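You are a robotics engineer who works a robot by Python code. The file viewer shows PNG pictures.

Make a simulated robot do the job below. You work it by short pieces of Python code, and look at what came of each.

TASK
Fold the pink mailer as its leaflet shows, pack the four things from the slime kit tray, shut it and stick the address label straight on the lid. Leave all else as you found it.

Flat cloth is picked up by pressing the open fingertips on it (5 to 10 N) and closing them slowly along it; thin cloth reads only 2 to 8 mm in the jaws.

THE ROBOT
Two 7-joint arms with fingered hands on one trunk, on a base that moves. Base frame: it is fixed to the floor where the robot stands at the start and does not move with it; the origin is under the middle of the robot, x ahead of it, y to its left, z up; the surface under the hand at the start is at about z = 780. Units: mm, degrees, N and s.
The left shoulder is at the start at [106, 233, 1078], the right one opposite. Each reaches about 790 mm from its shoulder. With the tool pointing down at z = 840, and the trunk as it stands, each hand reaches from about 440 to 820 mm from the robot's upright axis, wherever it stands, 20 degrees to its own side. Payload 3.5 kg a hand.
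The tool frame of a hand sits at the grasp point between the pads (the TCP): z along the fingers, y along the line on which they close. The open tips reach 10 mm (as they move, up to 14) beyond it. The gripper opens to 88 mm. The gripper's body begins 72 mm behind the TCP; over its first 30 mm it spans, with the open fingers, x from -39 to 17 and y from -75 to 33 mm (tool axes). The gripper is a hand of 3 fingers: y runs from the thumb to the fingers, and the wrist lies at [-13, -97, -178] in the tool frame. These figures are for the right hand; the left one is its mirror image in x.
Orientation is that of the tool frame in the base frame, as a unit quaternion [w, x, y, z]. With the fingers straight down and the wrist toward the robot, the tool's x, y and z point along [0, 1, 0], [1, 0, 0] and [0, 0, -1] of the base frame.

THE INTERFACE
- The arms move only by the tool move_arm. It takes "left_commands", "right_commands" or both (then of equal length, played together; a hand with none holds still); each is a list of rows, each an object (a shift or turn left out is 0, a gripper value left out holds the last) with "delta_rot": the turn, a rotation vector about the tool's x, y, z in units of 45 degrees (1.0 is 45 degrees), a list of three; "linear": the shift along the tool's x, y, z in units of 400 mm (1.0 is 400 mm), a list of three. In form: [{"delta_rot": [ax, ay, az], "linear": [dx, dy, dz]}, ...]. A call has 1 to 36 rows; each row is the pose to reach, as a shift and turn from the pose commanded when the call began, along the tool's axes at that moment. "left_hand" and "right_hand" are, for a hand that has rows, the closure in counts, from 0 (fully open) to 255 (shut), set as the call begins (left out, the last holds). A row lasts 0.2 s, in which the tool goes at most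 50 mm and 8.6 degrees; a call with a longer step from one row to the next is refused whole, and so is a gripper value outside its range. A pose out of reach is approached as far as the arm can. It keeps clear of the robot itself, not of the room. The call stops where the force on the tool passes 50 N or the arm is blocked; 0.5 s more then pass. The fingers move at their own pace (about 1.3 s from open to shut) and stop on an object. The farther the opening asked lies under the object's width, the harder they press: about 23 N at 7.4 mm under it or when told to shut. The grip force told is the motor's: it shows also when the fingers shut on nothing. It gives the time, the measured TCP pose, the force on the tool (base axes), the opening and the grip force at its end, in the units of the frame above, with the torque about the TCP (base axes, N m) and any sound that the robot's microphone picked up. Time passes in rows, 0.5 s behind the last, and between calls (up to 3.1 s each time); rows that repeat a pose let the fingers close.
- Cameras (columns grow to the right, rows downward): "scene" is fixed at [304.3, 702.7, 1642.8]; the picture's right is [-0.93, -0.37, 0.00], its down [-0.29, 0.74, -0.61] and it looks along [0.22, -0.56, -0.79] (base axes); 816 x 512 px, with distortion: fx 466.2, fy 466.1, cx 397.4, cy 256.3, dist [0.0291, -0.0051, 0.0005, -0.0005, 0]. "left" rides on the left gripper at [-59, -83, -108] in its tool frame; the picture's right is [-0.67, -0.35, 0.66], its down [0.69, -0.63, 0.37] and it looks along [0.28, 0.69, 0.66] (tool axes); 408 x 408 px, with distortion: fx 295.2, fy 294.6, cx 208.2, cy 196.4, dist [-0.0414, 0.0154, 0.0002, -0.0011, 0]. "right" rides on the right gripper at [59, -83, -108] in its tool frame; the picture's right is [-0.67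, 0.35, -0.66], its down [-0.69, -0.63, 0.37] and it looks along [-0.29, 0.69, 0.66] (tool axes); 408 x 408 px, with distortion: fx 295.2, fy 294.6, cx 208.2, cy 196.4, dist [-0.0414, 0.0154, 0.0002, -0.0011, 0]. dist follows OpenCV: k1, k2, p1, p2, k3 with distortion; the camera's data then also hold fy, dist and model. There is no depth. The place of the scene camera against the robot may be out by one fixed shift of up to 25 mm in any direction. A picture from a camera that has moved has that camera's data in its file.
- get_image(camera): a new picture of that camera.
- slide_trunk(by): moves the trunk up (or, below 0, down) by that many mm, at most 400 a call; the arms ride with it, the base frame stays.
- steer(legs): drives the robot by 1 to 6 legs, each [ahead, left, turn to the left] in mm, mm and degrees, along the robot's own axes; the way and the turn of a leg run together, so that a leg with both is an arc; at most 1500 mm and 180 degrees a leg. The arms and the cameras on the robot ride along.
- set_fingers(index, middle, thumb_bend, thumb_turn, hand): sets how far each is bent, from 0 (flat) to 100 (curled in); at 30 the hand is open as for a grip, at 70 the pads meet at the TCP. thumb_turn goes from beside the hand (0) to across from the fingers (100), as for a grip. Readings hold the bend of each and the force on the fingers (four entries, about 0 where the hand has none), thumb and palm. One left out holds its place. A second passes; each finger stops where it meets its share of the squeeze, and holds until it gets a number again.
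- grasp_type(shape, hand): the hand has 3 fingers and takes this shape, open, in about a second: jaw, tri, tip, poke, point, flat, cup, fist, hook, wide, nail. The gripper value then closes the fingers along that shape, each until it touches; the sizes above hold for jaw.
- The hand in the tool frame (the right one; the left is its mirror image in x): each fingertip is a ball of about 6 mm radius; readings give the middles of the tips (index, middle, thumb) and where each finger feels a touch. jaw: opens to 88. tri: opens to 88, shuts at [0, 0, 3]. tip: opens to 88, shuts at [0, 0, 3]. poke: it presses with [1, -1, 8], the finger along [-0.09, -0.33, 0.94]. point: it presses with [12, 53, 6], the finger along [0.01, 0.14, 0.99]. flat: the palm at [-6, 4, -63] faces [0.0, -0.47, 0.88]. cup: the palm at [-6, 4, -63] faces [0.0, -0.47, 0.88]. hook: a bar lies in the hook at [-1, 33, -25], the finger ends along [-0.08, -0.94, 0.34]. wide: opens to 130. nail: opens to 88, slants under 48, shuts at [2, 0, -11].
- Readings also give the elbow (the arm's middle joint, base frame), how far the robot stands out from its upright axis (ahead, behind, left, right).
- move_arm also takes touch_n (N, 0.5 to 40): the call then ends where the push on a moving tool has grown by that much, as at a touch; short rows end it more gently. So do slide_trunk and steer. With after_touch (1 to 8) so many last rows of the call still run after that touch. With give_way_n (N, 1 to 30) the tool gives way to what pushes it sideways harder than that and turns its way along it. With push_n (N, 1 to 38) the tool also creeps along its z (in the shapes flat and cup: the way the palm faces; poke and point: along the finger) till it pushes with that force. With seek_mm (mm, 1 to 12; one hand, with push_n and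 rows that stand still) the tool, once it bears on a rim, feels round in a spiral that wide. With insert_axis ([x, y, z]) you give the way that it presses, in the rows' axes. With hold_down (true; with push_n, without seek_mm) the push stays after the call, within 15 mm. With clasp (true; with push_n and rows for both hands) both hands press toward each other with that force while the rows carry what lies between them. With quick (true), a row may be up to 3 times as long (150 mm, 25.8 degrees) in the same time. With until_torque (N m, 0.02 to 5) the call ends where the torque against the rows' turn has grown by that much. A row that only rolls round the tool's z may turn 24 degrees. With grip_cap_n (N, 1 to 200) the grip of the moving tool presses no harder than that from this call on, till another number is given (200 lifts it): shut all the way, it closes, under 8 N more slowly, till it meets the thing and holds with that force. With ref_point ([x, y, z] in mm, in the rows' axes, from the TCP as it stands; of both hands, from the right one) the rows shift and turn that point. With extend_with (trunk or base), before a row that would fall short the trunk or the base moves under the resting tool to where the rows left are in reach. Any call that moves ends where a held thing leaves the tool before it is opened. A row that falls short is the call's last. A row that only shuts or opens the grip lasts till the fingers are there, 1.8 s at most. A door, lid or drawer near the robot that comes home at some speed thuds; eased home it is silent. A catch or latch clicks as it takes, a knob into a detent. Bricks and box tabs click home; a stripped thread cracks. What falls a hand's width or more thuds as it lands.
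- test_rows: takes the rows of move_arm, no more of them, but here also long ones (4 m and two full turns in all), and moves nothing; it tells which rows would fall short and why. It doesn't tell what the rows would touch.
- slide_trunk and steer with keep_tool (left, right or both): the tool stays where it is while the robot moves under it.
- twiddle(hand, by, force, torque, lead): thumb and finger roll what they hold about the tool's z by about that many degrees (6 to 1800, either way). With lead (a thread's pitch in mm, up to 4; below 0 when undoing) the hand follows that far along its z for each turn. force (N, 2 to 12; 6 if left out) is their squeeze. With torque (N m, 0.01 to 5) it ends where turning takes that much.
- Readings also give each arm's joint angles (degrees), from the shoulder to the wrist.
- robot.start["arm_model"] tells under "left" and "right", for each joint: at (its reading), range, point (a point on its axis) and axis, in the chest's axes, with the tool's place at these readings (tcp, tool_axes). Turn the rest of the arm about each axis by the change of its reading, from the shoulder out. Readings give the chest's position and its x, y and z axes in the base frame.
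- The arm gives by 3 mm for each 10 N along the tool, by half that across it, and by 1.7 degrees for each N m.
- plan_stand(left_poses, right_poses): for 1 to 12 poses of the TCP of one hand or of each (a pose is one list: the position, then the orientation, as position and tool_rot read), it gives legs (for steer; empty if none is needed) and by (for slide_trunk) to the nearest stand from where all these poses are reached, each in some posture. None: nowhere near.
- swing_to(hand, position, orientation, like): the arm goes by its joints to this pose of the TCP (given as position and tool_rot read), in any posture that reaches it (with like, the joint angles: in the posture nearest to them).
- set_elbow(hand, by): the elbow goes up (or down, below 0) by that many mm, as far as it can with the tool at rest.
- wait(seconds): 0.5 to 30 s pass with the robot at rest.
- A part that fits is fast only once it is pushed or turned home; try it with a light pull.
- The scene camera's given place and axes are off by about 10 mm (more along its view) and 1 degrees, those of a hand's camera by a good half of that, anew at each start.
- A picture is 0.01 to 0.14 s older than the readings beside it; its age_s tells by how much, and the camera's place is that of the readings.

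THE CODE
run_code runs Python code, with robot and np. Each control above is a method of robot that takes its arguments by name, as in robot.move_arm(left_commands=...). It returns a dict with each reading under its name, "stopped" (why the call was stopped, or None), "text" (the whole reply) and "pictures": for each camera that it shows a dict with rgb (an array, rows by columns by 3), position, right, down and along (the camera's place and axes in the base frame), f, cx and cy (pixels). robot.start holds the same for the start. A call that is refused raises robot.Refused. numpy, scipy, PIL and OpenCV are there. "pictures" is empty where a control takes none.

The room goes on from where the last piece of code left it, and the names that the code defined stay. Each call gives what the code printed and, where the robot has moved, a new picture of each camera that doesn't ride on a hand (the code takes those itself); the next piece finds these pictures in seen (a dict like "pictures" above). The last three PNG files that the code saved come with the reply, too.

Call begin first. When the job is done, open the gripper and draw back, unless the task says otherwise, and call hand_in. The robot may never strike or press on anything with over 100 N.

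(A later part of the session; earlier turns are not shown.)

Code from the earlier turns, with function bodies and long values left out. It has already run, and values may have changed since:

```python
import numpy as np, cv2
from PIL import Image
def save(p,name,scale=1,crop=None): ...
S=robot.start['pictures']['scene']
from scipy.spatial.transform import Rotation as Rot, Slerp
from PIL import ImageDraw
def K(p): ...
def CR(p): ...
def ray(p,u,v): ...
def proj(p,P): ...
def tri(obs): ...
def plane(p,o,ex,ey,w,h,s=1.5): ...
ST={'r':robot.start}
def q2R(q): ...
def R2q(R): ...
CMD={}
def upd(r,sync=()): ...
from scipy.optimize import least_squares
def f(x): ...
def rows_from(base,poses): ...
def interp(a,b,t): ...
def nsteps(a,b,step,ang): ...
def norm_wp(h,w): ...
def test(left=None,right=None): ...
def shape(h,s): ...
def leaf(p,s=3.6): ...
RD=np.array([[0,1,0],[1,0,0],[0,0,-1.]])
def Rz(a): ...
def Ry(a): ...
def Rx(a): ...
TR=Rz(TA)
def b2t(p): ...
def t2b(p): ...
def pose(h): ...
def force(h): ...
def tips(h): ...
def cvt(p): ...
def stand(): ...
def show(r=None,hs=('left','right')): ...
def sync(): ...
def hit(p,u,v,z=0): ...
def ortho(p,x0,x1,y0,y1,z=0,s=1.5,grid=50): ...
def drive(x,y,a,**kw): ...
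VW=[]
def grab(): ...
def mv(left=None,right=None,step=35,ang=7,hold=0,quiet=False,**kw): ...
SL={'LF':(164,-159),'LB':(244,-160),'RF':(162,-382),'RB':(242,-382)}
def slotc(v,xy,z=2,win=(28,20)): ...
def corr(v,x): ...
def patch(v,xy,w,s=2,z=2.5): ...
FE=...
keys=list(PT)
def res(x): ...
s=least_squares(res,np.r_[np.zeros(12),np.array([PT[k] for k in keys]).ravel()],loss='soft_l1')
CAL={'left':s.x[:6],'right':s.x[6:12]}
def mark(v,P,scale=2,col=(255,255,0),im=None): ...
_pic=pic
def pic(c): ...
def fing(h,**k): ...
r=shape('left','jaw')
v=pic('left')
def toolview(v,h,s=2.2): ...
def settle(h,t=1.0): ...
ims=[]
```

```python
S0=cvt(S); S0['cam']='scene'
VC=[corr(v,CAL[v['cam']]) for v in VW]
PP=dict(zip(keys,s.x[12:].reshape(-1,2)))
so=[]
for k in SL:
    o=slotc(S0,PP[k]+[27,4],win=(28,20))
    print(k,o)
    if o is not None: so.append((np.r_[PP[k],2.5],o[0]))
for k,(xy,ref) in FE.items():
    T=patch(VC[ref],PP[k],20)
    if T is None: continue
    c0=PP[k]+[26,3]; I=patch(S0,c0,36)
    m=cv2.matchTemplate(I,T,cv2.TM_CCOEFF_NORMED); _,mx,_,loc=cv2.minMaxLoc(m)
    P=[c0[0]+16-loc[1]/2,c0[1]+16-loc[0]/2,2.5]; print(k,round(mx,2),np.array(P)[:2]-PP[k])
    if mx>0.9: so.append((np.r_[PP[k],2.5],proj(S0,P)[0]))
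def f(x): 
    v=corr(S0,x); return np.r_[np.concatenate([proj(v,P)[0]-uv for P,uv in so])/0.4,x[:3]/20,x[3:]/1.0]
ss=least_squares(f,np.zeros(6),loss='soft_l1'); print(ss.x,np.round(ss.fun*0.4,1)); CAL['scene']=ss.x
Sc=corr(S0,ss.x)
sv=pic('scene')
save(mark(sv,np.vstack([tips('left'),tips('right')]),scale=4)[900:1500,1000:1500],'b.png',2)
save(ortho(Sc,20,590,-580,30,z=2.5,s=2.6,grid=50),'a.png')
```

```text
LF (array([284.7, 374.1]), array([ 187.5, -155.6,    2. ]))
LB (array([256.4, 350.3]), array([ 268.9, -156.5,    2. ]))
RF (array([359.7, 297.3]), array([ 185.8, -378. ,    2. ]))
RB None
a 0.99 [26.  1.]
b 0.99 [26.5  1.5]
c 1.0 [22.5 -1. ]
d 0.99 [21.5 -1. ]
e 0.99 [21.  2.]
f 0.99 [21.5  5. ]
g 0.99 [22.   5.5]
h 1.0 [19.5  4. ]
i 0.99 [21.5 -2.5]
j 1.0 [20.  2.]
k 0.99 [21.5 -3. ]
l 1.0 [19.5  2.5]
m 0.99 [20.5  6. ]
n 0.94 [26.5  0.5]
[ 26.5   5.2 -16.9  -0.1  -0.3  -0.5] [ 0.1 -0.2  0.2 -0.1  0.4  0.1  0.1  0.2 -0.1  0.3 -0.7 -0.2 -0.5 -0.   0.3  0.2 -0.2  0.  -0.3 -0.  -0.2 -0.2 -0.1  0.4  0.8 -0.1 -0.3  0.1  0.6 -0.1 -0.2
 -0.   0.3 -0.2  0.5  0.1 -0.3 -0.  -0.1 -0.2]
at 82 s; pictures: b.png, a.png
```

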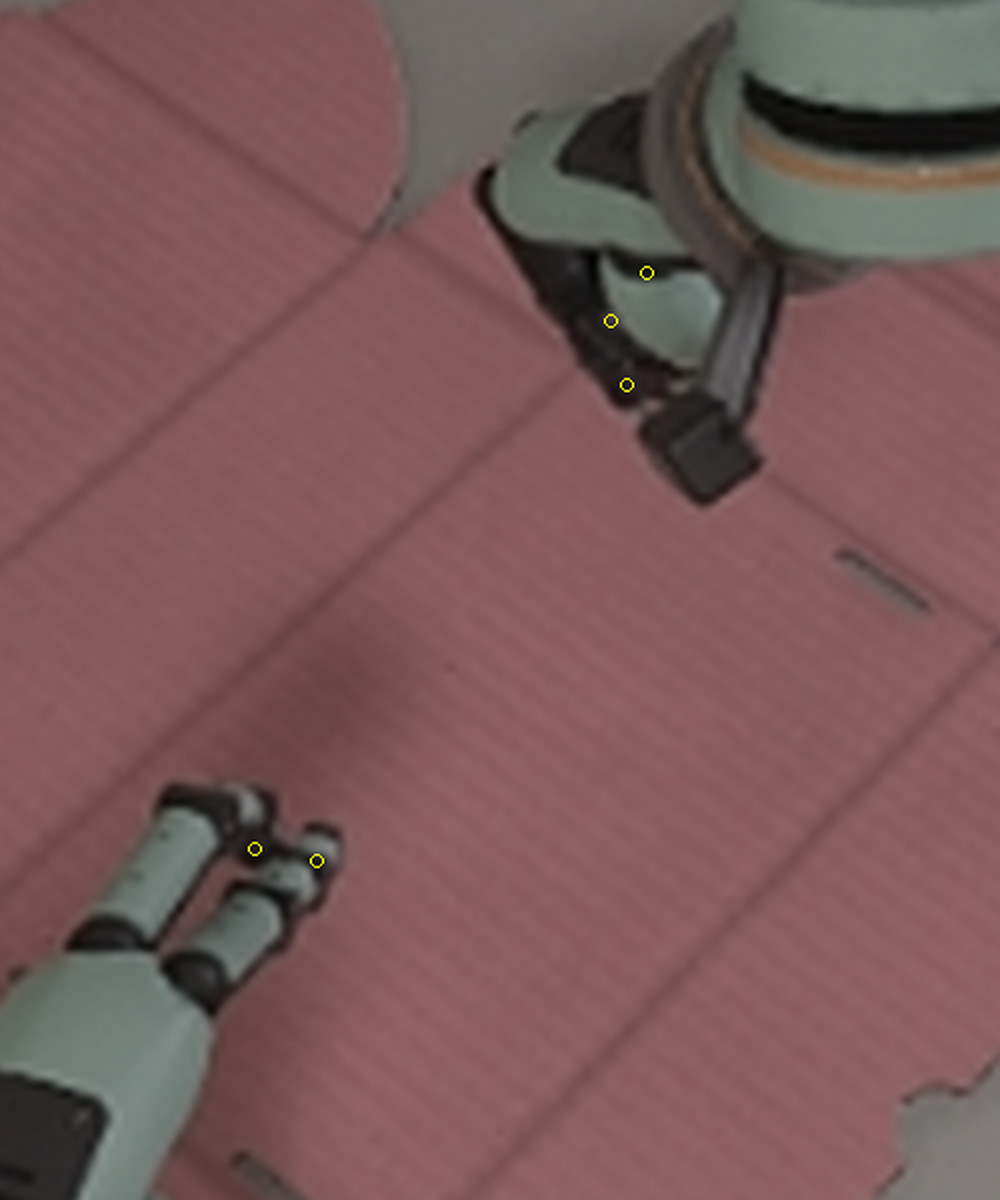

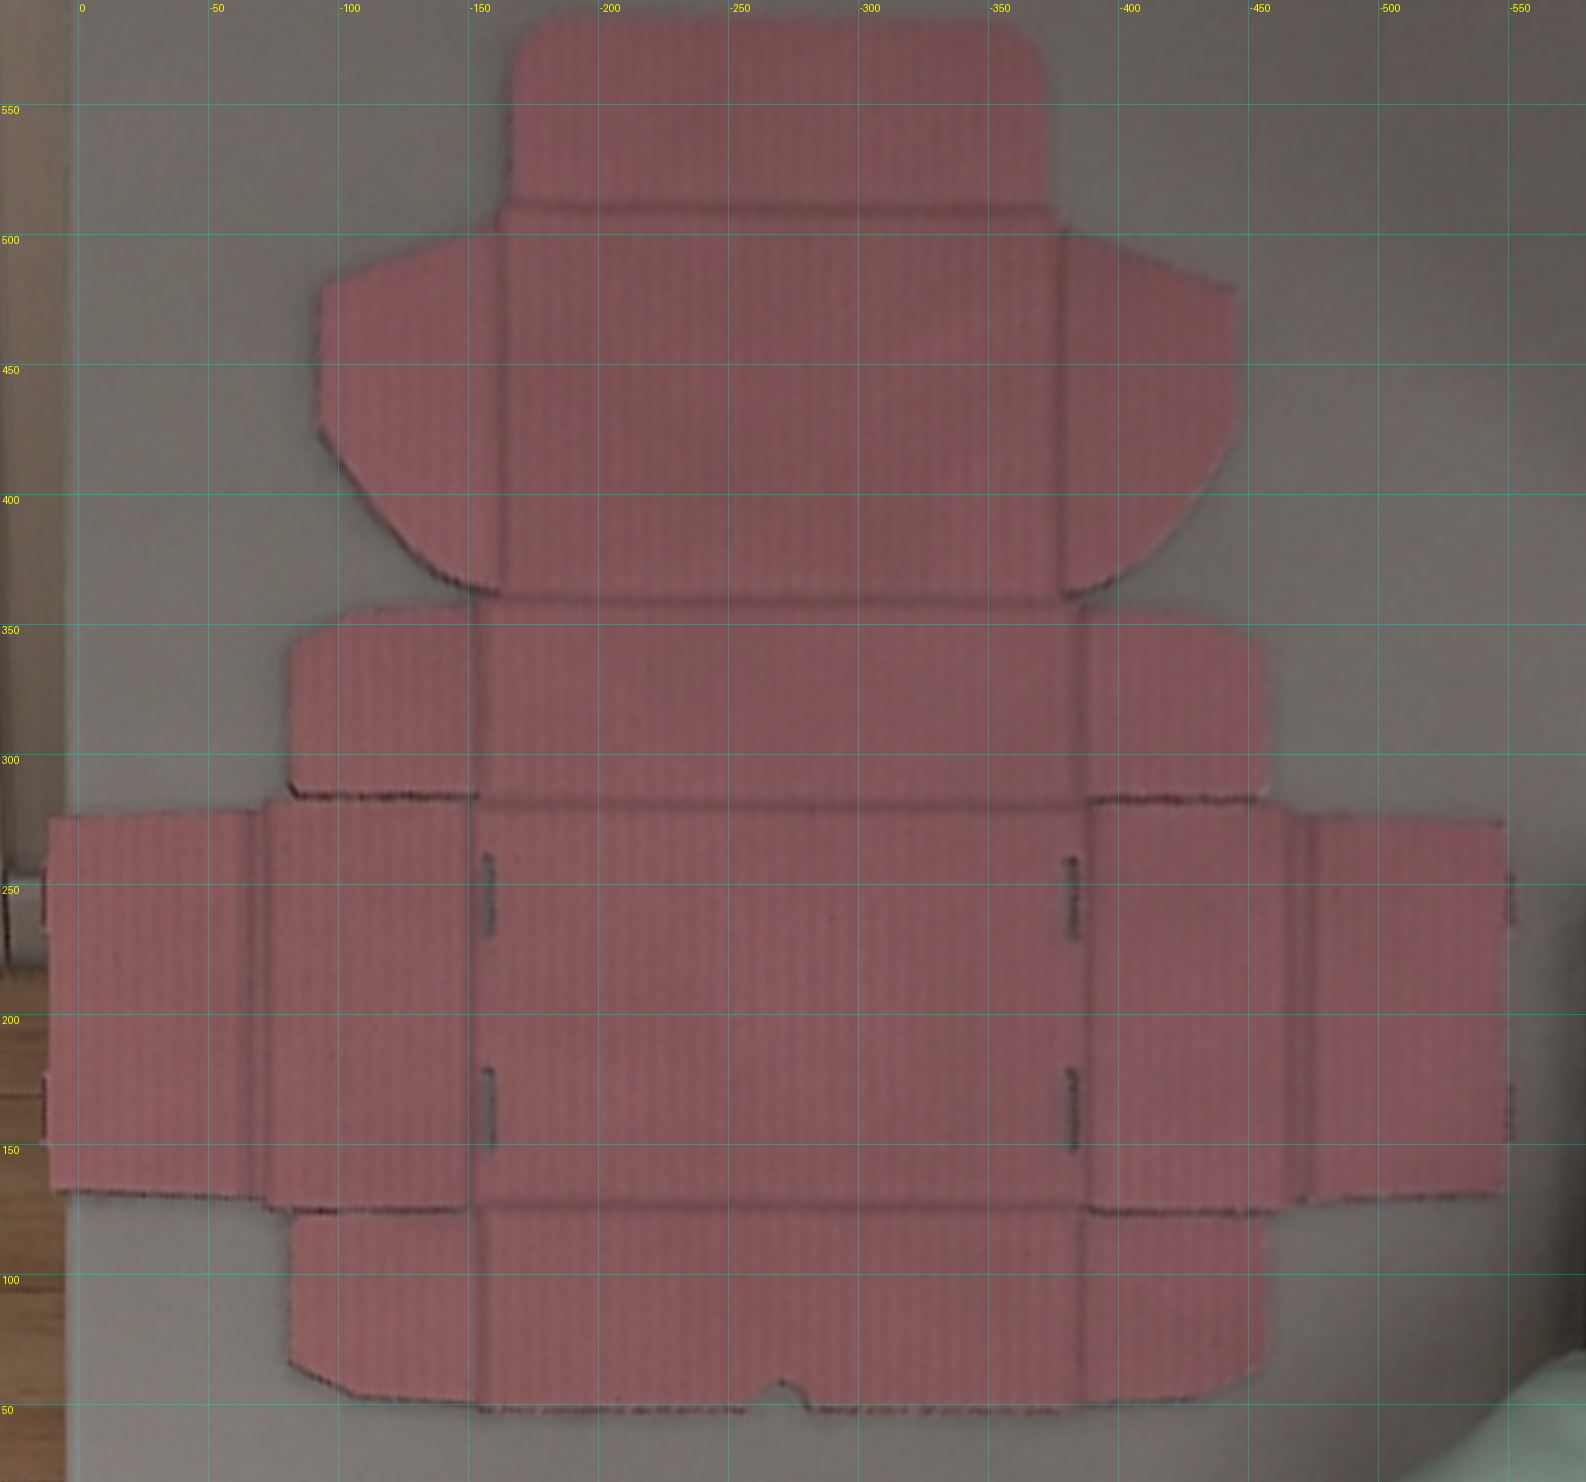

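```python
HX,HY,WH=77.3,119.0,78.3
def T4(R=np.eye(3),p=(0,0,0)):
    T=np.eye(4);T[:3,:3]=R;T[:3,3]=p;return T
def hinge(p,axis,a):
    R=Rot.from_rotvec(np.array(axis,float)*np.radians(a)).as_matrix(); p=np.array(p,float); return T4(R,p-R@p)
M=dict(x=203.1,y=-270,yaw=-0.1,f=0,b=0,lid=0,tuck=0,dL=0,dR=0,eFL=0,eFR=0,eBL=0,eBR=0,sL=0,sR=0,rL=0,rR=0)
def frames(m):
    F={}; B=T4(Rz(m['yaw']),[m['x'],m['y'],1.8]); F['base']=B
    F['f']=B@hinge([-HX,0,0],[0,1,0],m['f']); F['b']=B@hinge([HX,0,0],[0,-1,0],m['b'])
    F['lid']=F['b']@hinge([HX+WH,0,0],[0,-1,0],m['lid']); F['tuck']=F['lid']@hinge([306.5,0,0],[0,-1,0],m['tuck'])
    for n,sg in (('L',1),('R',-1)):
        F['d'+n]=F['lid']@hinge([0,sg*107.7,0],[sg,0,0],m['d'+n])
        F['eF'+n]=F['f']@hinge([0,sg*116.2,0],[sg,0,0],m['eF'+n]); F['eB'+n]=F['b']@hinge([0,sg*116.2,0],[sg,0,0],m['eB'+n])
        F['s'+n]=B@hinge([0,sg*HY,0],[sg,0,0],m['s'+n])
        F['t'+n]=F['s'+n]@hinge([0,sg*197.3,0],[sg,0,0],m['r'+n]/2); F['r'+n]=F['t'+n]@hinge([0,sg*203.8,0],[sg,0,0],m['r'+n]/2)
    return F
POLY={'base':[(-HX,HY),(HX,HY),(HX,-HY),(-HX,-HY)],
 'f':[(-HX,116.2),(-155.4,116.2),(-155.4,11),(-148,8),(-144.5,0),(-148,-8),(-155.4,-11),(-155.4,-116.2),(-HX,-116.2)],
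 'b':[(HX,116.2),(155.6,116.2),(155.6,-116.2),(HX,-116.2)],
 'lid':[(155.6,107.7),(306.5,107.7),(306.5,-107.7),(155.6,-107.7)],
 'tuck':[(306.5,103),(362,103),(374,98),(380.4,85),(380.4,-85),(374,-98),(362,-103),(306.5,-103)]}
for n,sg in (('L',1),('R',-1)):
    mm=lambda L:[(a,sg*b) for a,b in L]
    POLY['d'+n]=mm([(158,107.7),(164,130),(177,145),(221,177.7),(277,177.7),(299,107.7)])
    ear=[(80,116.2),(153.5,116.2),(150,164),(138,188.8),(84,188.8),(80,185)]
    POLY['eB'+n]=mm(ear); POLY['eF'+n]=mm([(-a,b) for a,b in ear])
    POLY['s'+n]=mm([(-79,HY),(-79,197.3),(79,197.3),(79,HY)]); POLY['t'+n]=mm([(-75,197.3),(-75,203.8),(75,203.8),(75,197.3)])
    POLY['r'+n]=mm([(-75,203.8),(-72,280.8),(72,280.8),(75,203.8)])
SLOTS=[[(sx*41+a,sy*112.3+b) for a,b in ((-15.5,-2.5),(15.5,-2.5),(15.5,2.5),(-15.5,2.5))] for sx in (1,-1) for sy in (1,-1)]
def mp(part,a,b,c=0,m=None): return (frames(m or M)[part]@np.array([a,b,c,1.]))[:3]
def polys(m=None):
    F=frames(m or M); out={k:(np.c_[np.array(v),np.zeros(len(v)),np.ones(len(v))]@F[k].T)[:,:3] for k,v in POLY.items()}
    for i,v in enumerate(SLOTS): out['slot%d'%i]=(np.c_[np.array(v),np.zeros(4),np.ones(4)]@F['base'].T)[:,:3]
    return out
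def over(v,m=None,scale=2,crop=None,parts=None,ticks=True):
    H,W=v['rgb'].shape[:2]; crop=crop or (0,0,W,H)
    im=Image.fromarray(v['rgb']).crop(crop); im=im.resize((int(im.width*scale),int(im.height*scale)),Image.LANCZOS); d=ImageDraw.Draw(im,'RGBA')
    if parts!=[]:
      for k,P in polys(m).items():
        if parts and k not in parts: continue
        Q=np.vstack([np.linspace(P[i],P[(i+1)%len(P)],8) for i in range(len(P))]); uv=proj(v,Q)
        for i in range(len(uv)-1):
            if uv[i,0]>-900 and uv[i+1,0]>-900: d.line([tuple((uv[i]+0.5-crop[:2])*scale),tuple((uv[i+1]+0.5-crop[:2])*scale)],fill=(0,255,120,150))
    if ticks:
        for u in range(-(-crop[0]//20)*20,crop[2],20): d.line([((u+.5-crop[0])*scale,0),((u+.5-crop[0])*scale,5)],fill=(255,255,0)); d.text(((u-crop[0])*scale-6,6),str(u),fill=(255,255,0))
        for u in range(-(-crop[1]//20)*20,crop[3],20): d.line([(0,(u+.5-crop[1])*scale),(5,(u+.5-crop[1])*scale)],fill=(255,255,0)); d.text((7,(u-crop[1])*scale-4),str(u),fill=(255,255,0))
    return np.array(im)
def look(crop=(140,170,500,512),parts=None,sc=3.4):
    global VS,VL,VR
    VS,VL,VR=pic('scene'),pic('left'),pic('right')
    save(over(VS,scale=sc,crop=crop,parts=parts),'a.png'); save(np.hstack([over(VL,parts=parts),over(VR,parts=parts)]),'b.png')
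mv(left=([200,-180,70],Rz(-20)@RD),right=([200,-360,70],Rz(20)@RD),quiet=True)
shape('left','poke'); settle('left',1.5); settle('right',.5)
mv(left=([210,-180,16],None),right=([210,-360,16],None),step=20,hold=1)
look()
```

```text
left poke [71.0, 93.0, 100.0, 100.0] [[-2.4, -0.4, 1.7], [8.3, -3.6, -39.7], [-5.1, -2.0, -34.3]] 0.2
right poke [71.0, 93.0, 100.0, 100.0] [[1.3, 0.2, 2.1], [-8.4, -3.8, -39.5], [5.3, -3.8, -34.2]] 0.0
t 89.4 stopped: None ["left joints allow a turn about the tool's z of: [90.0, -110.0]", "right joints allow a turn about the tool's z of: [120.0, -20.0]"]
  left [ 210.4 -180.9   14.9] F [-0.2  0.3 -0.1] w 0.2 ff [0.0, 0.0, 0.0, 0.0, 0.0, 0.0] j [75, 40, -62, 86, 66, -73, 66]
  right [ 209.5 -360.    16.8] F [ 0.3 -0.2  0.1] w 0.0 ff [0.0, 0.1, 0.0, 0.0, 0.1, 0.0] j [98, 51, -100, 89, -132, 44, -131]
at 89 s; pictures: scene, a.png, b.png
```

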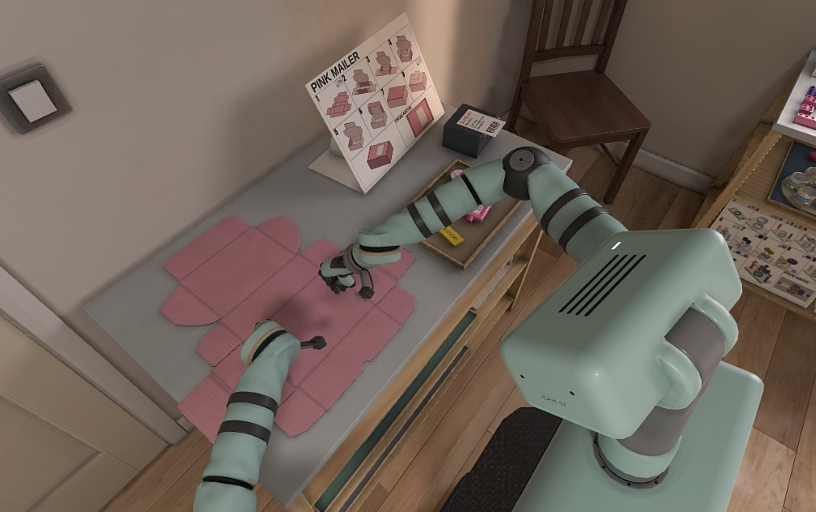

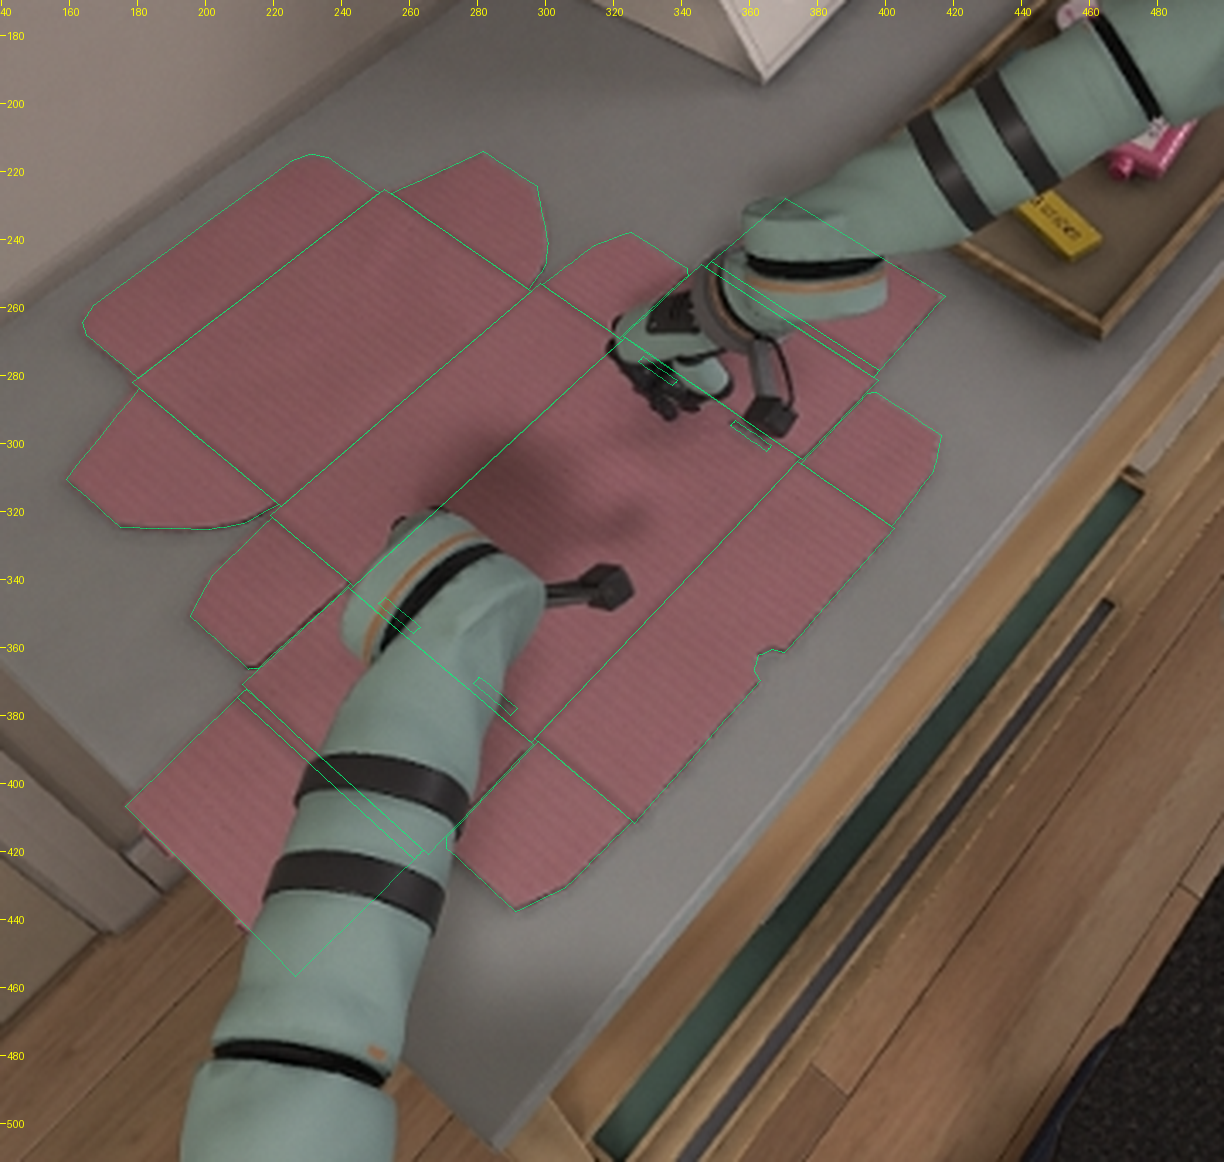

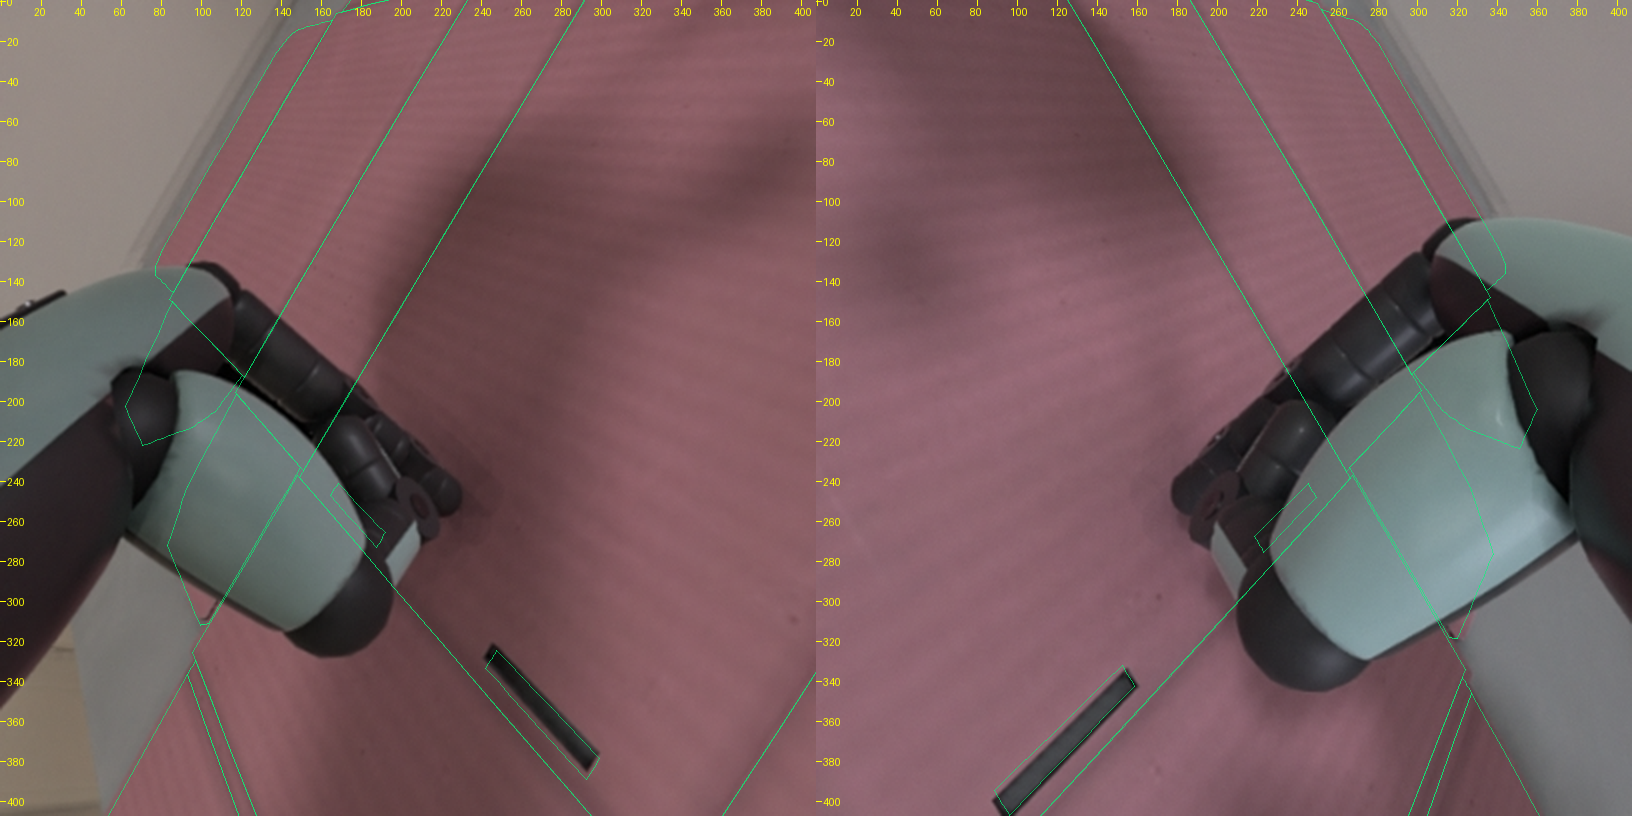

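```python
def press(hs,F=4.0,maxd=12):
    d={h:0 for h in hs}
    for it in range(10):
        a={}
        for h in hs:
            f=TR.T@np.array(ST['r'].get(h+'_mean force',ST['r'][h+'_contact_force']))
            if f[2]<F-0.9 and d[h]<maxd:
                gap=tips(h)[:,2].min()-8.8
                s=min(4,max(0,gap)+min(1.5,(F-max(f[2],0))/3.5)); d[h]+=s; a[h]=(CMD[h][0]-[0,0,s],None)
        if not a: break
        mv(**a,hold=2,quiet=True)
    for h in hs: print('press',h,CMD[h][0],tips(h)[0],force(h))
press(['left','right'])
t0={h:tips(h)[0] for h in CMD}
d=np.array([-40,20,0])
mv(left=(CMD['left'][0]+d,None),right=(CMD['right'][0]+d,None),step=8)
dd=[tips(h)[0]-t0[h] for h in CMD]; print(dd)
M['x']+=np.mean(dd,0)[0]; M['y']+=np.mean(dd,0)[1]
look()
```

```text
press left [ 210.  -180.     9.9] [ 208.8 -180.6    8.3] [-1.5 -1.5  4.3]
press right [ 210.  -360.     9.7] [ 208.3 -356.9   10. ] [-0.7  1.5  5.1]
t 93.7 stopped: None ["left joints allow a turn about the tool's z of: [120.0, -70.0]", "right joints allow a turn about the tool's z of: [140.0, -20.0]"]
  left [ 170.9 -160.6   12.7] F [ 2.2 -0.8  3.2] w 0.2 ff [3.2, 0.0, 0.0, 0.0, 0.0, 0.1] j [71, 46, -61, 98, 64, -75, 72]
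  right [ 169.9 -339.7   10.5] F [1.1 0.7 2.7] w 0.0 ff [3.1, 0.0, 0.0, 0.0, 0.0, 0.0] j [98, 51, -99, 99, -143, 50, -121]
[array([-37.9,  17.5,   1.7]), array([-38.9,  19.1,  -1. ])]
at 94 s; pictures: scene, a.png, b.png
```

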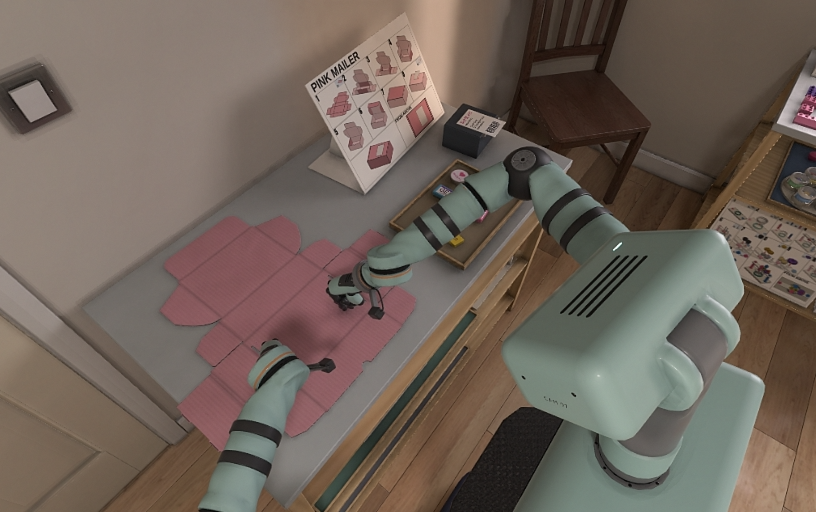

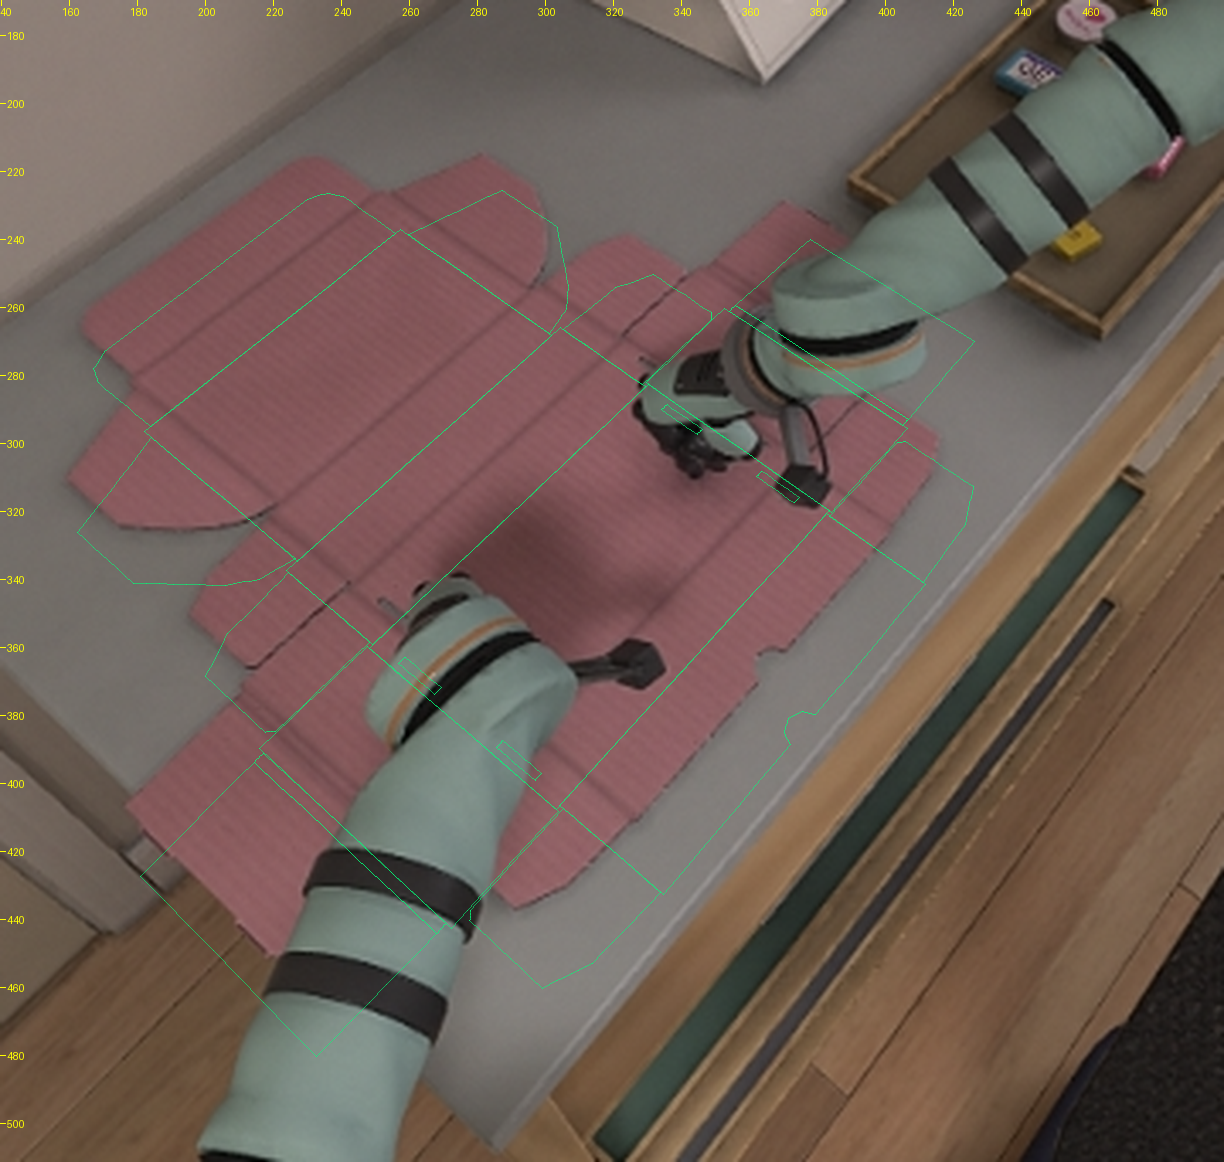

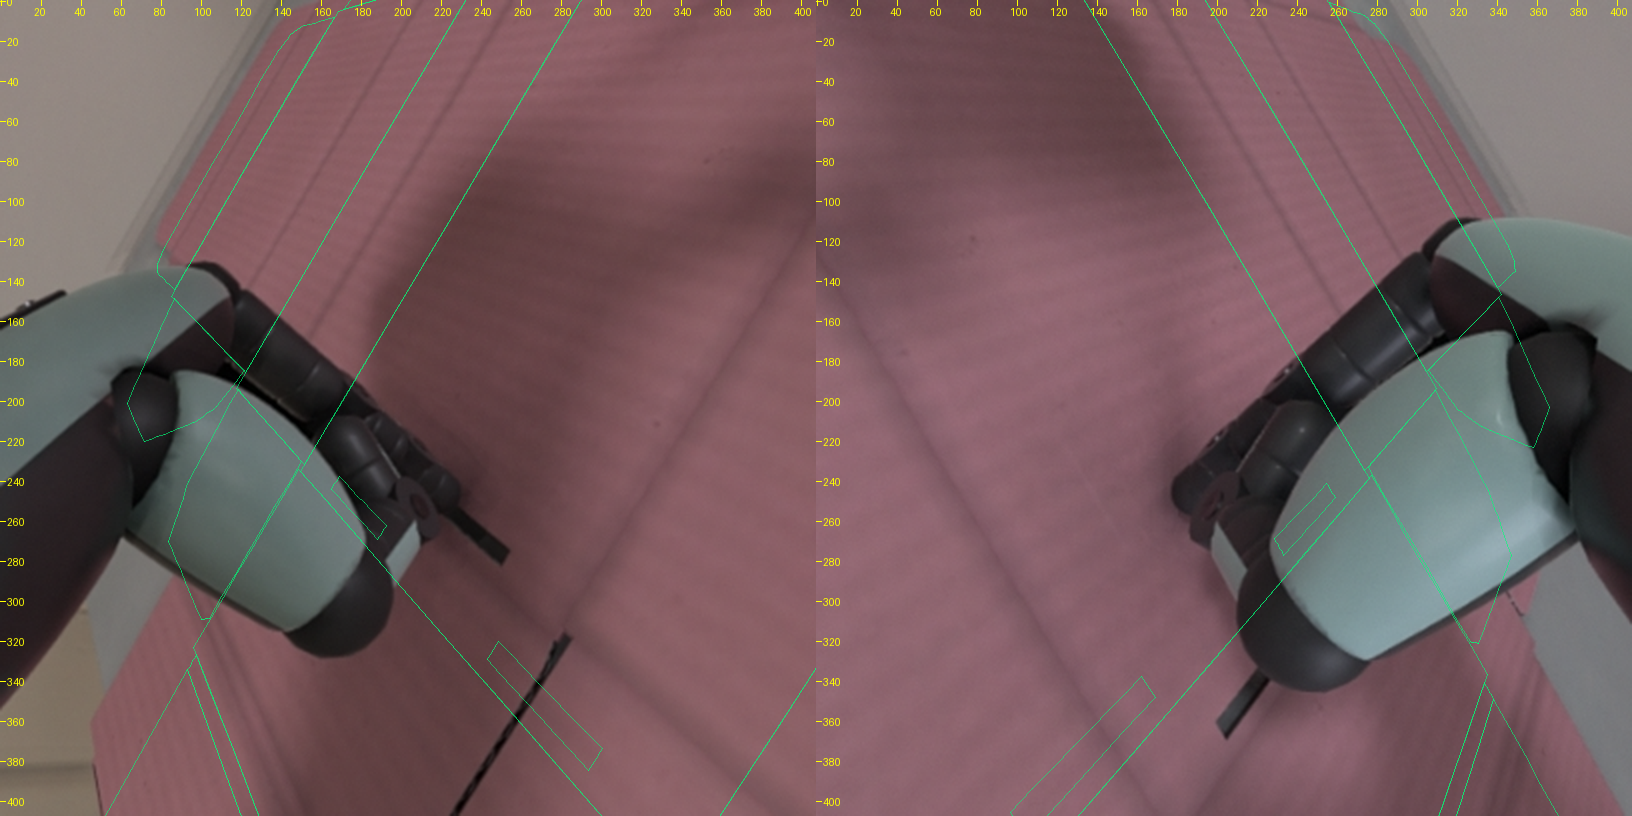

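```python
M['x'],M['y']=203.1,-270
mv(left=([205,-185,40],Rz(-15)@RD),right=([205,-355,40],Rz(15)@RD),step=15,quiet=True)
shape('left','jaw');shape('right','jaw');settle('left',1.5);settle('right',.5)
mv(left=([205,-185,16],None),right=([205,-355,16],None),step=10,hold=1,quiet=True)
press(['left','right'],F=9)
print(ST['r']['left_finger forces'],ST['r']['right_finger forces'])
d=np.array([-8,4,0])
for i in range(2):
    r=mv(left=(CMD['left'][0]+d,None),right=(CMD['right'][0]+d,None),step=3,hold=0)
look()
```

```text
left jaw [32.0, 30.0, 30.0, 97.0] [[-5.7, 47.7, 2.6], [8.5, 49.7, 3.1], [0.1, -50.3, 1.3]] 86.7
right jaw [30.0, 30.0, 34.0, 97.0] [[5.3, 48.3, 1.9], [-9.4, 50.1, 2.8], [-0.3, -49.5, 0.7]] 82.6
  ! left off target by 4.3 mm 0.9 deg
  ! right off target by 5.4 mm 0.8 deg
t 102.9 stopped: None ["left joints allow a turn about the tool's z of: [90.0, -100.0]", "right joints allow a turn about the tool's z of: [120.0, -20.0]"]
  left [ 204.8 -184.5   11.6] F [-0.2  2.   8.4] w 87.1 ff [0.1, 8.2, 0.0, 0.1, 0.0, 0.0] j [75, 39, -63, 87, 63, -76, 75]
  right [ 202.7 -354.3   11.8] F [-1.2 -1.8  7.4] w 83.0 ff [0.0, 7.0, 0.0, 0.1, 0.1, 0.0] j [97, 50, -99, 91, -139, 49, -123]
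  ! left off target by 5.3 mm 1.0 deg
t 104.0 stopped: None ["left joints allow a turn about the tool's z of: [90.0, -100.0]"]
  left [ 204.3 -184.3   11.4] F [-0.1  1.7  8.6] w 87.2 ff [0.1, 8.3, 0.1, 0.0, 0.3, 0.1] j [75, 39, -63, 88, 62, -76, 76]
  ! right off target by 5.8 mm 1.2 deg
t 104.8 stopped: None ["right joints allow a turn about the tool's z of: [110.0, -20.0]"]
  right [ 203.6 -355.    10.7] F [-0.8 -0.2 10.6] w 83.0 ff [0.0, 9.4, 0.0, 0.1, 1.2, 0.1] j [97, 49, -99, 91, -140, 49, -122]
press left [ 205.  -185.     6.2] [ 249.4 -202.     9.8] [-0.7  0.6 11.1]
press right [ 205. -355.    5.] [ 248.9 -337.4    9.8] [-0.8 -0.2 10.6]
[0.1, 9.9, 0.1, 0.0, 0.3, 0.0] [0.0, 9.4, 0.0, 0.1, 1.2, 0.1]
  ! left off target by 5.5 mm 0.9 deg
  ! right off target by 5.7 mm 1.3 deg
t 105.9 stopped: None ["left joints allow a turn about the tool's z of: [100.0, -80.0]", "right joints allow a turn about the tool's z of: [120.0, -20.0]"]
  left [ 197.1 -182.    11.6] F [ 2.9 -1.8  6.9] w 86.1 ff [0.1, 6.6, 0.0, 0.1, 0.5, 0.1] j [74, 40, -63, 90, 63, -77, 76]
  right [ 198.  -352.    10.6] F [ 2.7 -3.7 11.5] w 82.2 ff [0.0, 9.0, 0.0, 0.0, 1.9, 0.0] j [98, 50, -99, 93, -142, 51, -120]
  ! left off target by 6.1 mm 1.0 deg
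  ! right off target by 6.7 mm 1.4 deg
t 107.0 stopped: None ["left joints allow a turn about the tool's z of: [100.0, -80.0]", "right joints allow a turn about the tool's z of: [120.0, -20.0]"]
  left [ 189.8 -176.3   12.2] F [ 1.4 -1.5  9.8] w 86.5 ff [0.0, 9.1, 0.1, 0.0, 0.1, 0.0] j [74, 41, -63, 92, 62, -77, 78]
  right [ 190.6 -346.9   11.5] F [ 3.9 -3.6 12.4] w 80.0 ff [0.0, 10.4, 0.1, 0.0, 2.3, 0.1] j [98, 50, -99, 95, -144, 52, -119]
at 108 s; pictures: scene, a.png, b.png
```

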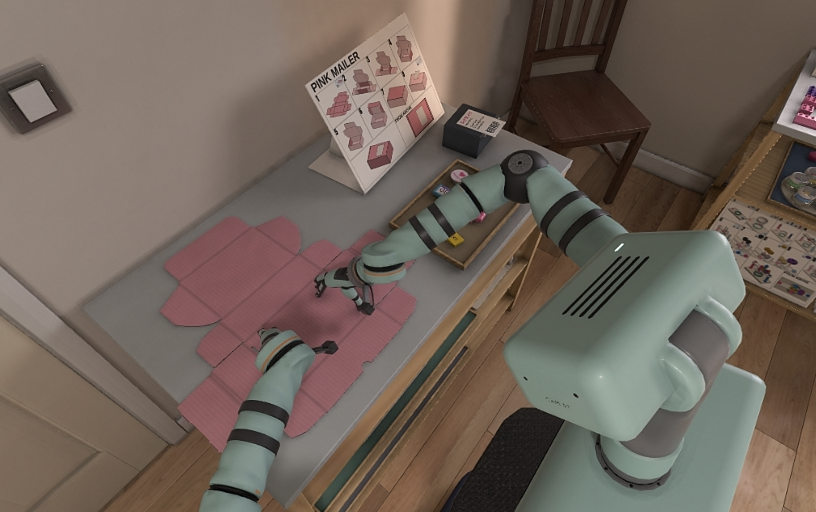

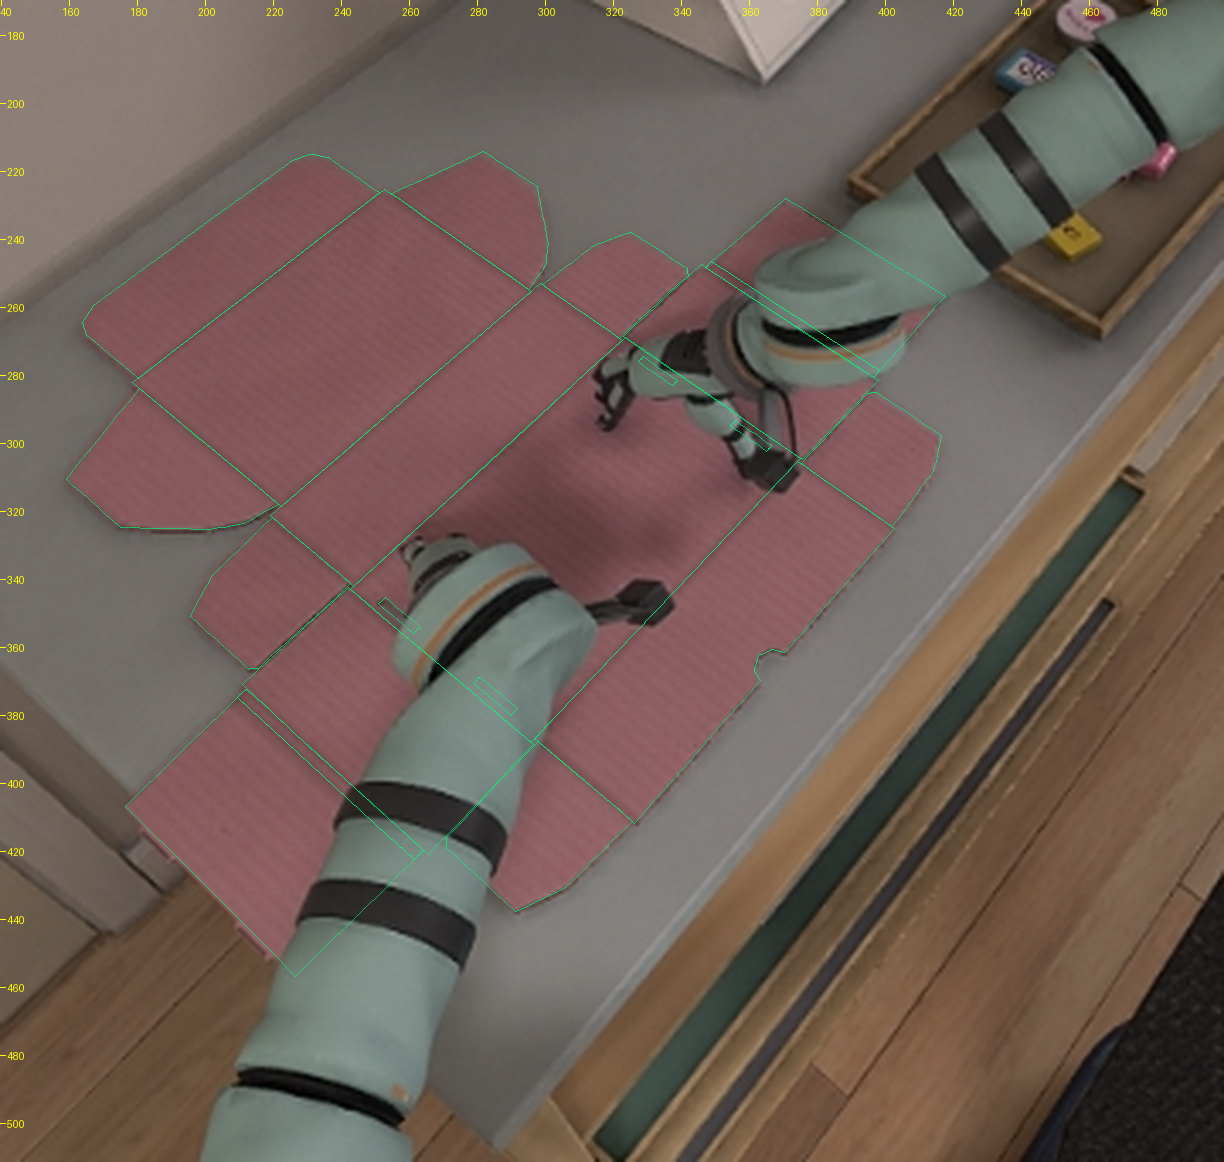

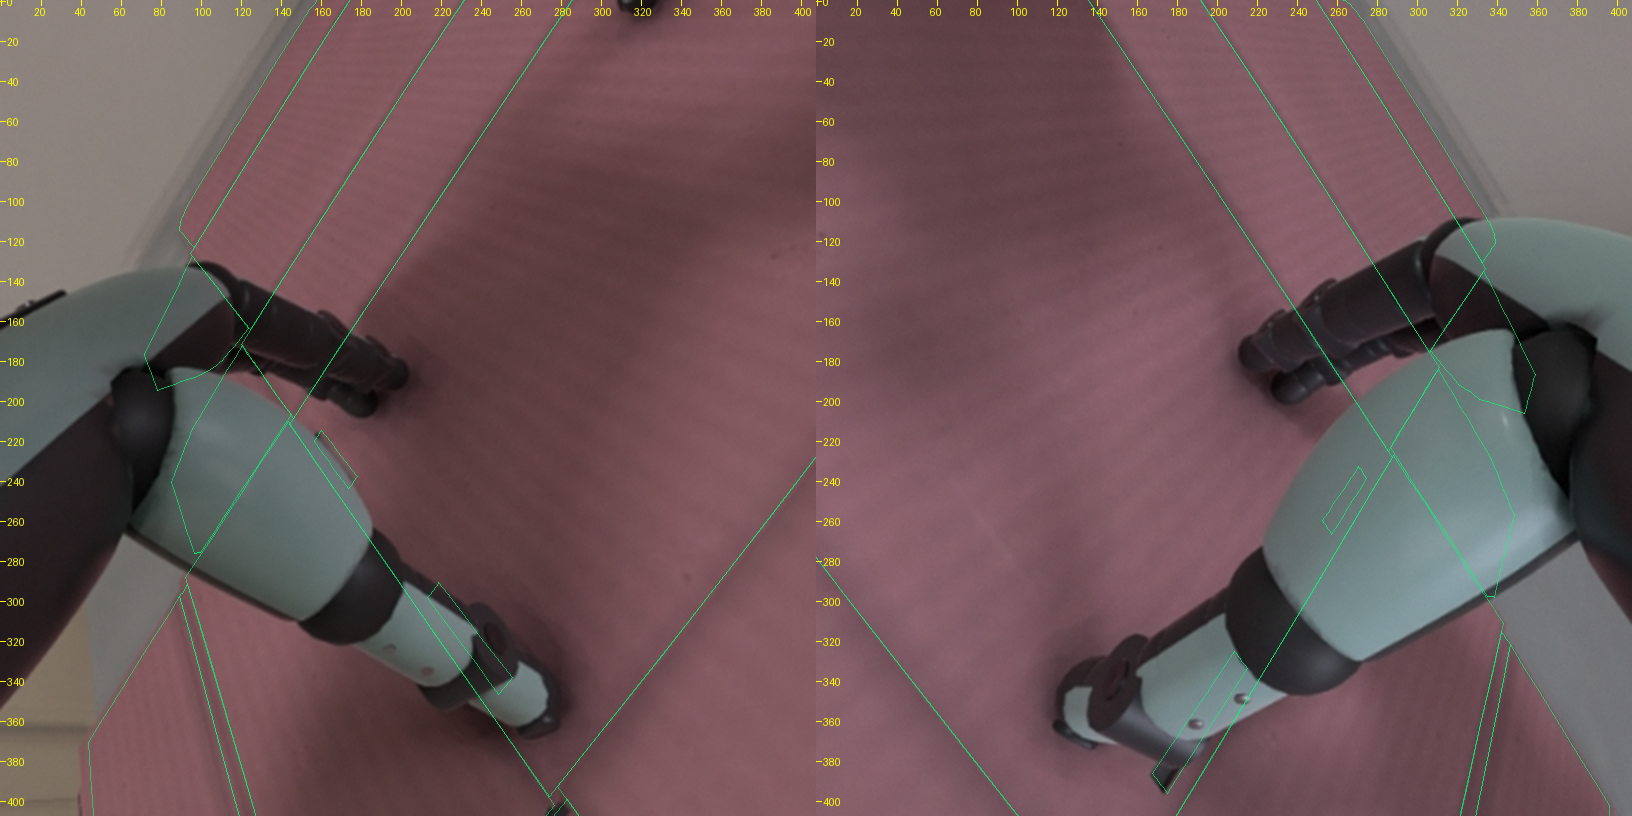

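```python
mv(left=([150,-175,45],None),right=([150,-365,45],None),step=15,quiet=True)
shape('left','flat');shape('right','flat');settle('left',1.5);settle('right',.5)
def tcp_for(h,R,P,off): return np.array(P,float)-R@np.array(off,float)
RL=Rz(-15)@Ry(8)@RD; RR=Rz(15)@Ry(8)@RD
ol=np.array(ST['r']['left_fingertips'][1]); orr=np.array(ST['r']['right_fingertips'][1])
mv(left=(tcp_for('left',RL,[235,-195,16],ol),RL),right=(tcp_for('right',RR,[235,-345,16],orr),RR),step=12,hold=1)
print(tips('left'),tips('right'))
press(['left','right'],F=4,maxd=16)
print(ST['r']['left_finger forces'],ST['r']['right_finger forces'])
d=np.array([-8,4,0])
for i in range(2):
    r=mv(left=(CMD['left'][0]+d,None),right=(CMD['right'][0]+d,None),step=3,hold=0)
look()
```

```text
left flat [1.0, 0.0, 70.0, 0.0] [[-9.7, 77.5, -17.5], [9.0, 89.1, -17.6], [-33.5, 47.4, -39.3]] 0.0
right flat [1.0, 0.0, 70.0, 0.0] [[9.1, 78.0, -17.1], [-8.8, 89.0, -16.0], [34.1, 47.4, -38.8]] 0.0
t 115.8 stopped: None ["left joints allow a turn about the tool's z of: [120.0, -70.0]", "right joints allow a turn about the tool's z of: [140.0, -30.0]"]
  left [ 144.9 -179.9   12.4] F [ 0.2 -0.1  0.4] w 0.0 ff [0.0, 0.1, 0.1, 0.1, 0.0, 0.0] j [75, 42, -64, 98, 74, -88, 83]
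  right [ 143.9 -358.3   12.2] F [0.1 0.7 0.2] w 0.0 ff [0.0, 0.0, 0.0, 0.1, 0.0, 0.0] j [101, 53, -101, 101, -134, 56, -125]
[[ 218.9 -209.8   19. ]
 [ 234.8 -194.7   17.5]
 [ 186.8 -225.9   44.7]] [[ 218.4 -328.8   18.5]
 [ 233.5 -343.3   15.8]
 [ 185.5 -311.9   44.3]]
press left [ 145.1 -180.2   -0.5] [ 221.5 -209.3    8.9] [-2.   0.8  4.3]
press right [ 145.4 -359.9   -0.6] [ 220.3 -329.3    8.8] [-0.4  0.3  4.2]
[0.0, 4.6, 0.0, 0.0, 0.0, 0.1] [0.0, 3.9, 0.0, 0.0, 0.0, 0.1]
t 124.7 stopped: None ["left joints allow a turn about the tool's z of: [120.0, -70.0]", "right joints allow a turn about the tool's z of: [140.0, -30.0]"]
  left [ 138.2 -176.2    1.1] F [ 0.3 -1.   3.9] w 0.0 ff [0.0, 3.8, 0.0, 0.0, 0.0, 0.1] j [73, 43, -64, 99, 71, -87, 83]
  right [ 138.  -356.7    1.1] F [ 1.1 -1.2  3.6] w 0.0 ff [0.0, 3.9, 0.0, 0.0, 0.0, 0.0] j [99, 53, -101, 102, -138, 56, -122]
t 125.8 stopped: None ["left joints allow a turn about the tool's z of: [130.0, -100.0]", "right joints allow a turn about the tool's z of: [150.0, -30.0]"]
  left [ 130.4 -172.5    1.7] F [1.6 1.1 3.9] w 0.0 ff [0.3, 3.9, 0.0, 0.0, 0.0, 0.0] j [72, 44, -64, 102, 71, -87, 85]
  right [ 129.2 -352.6    1.3] F [ 0.8 -0.2  3.8] w 0.0 ff [0.1, 4.4, 0.0, 0.0, 0.1, 0.1] j [99, 53, -101, 104, -139, 58, -120]
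at 126 s; pictures: scene, a.png, b.png
```

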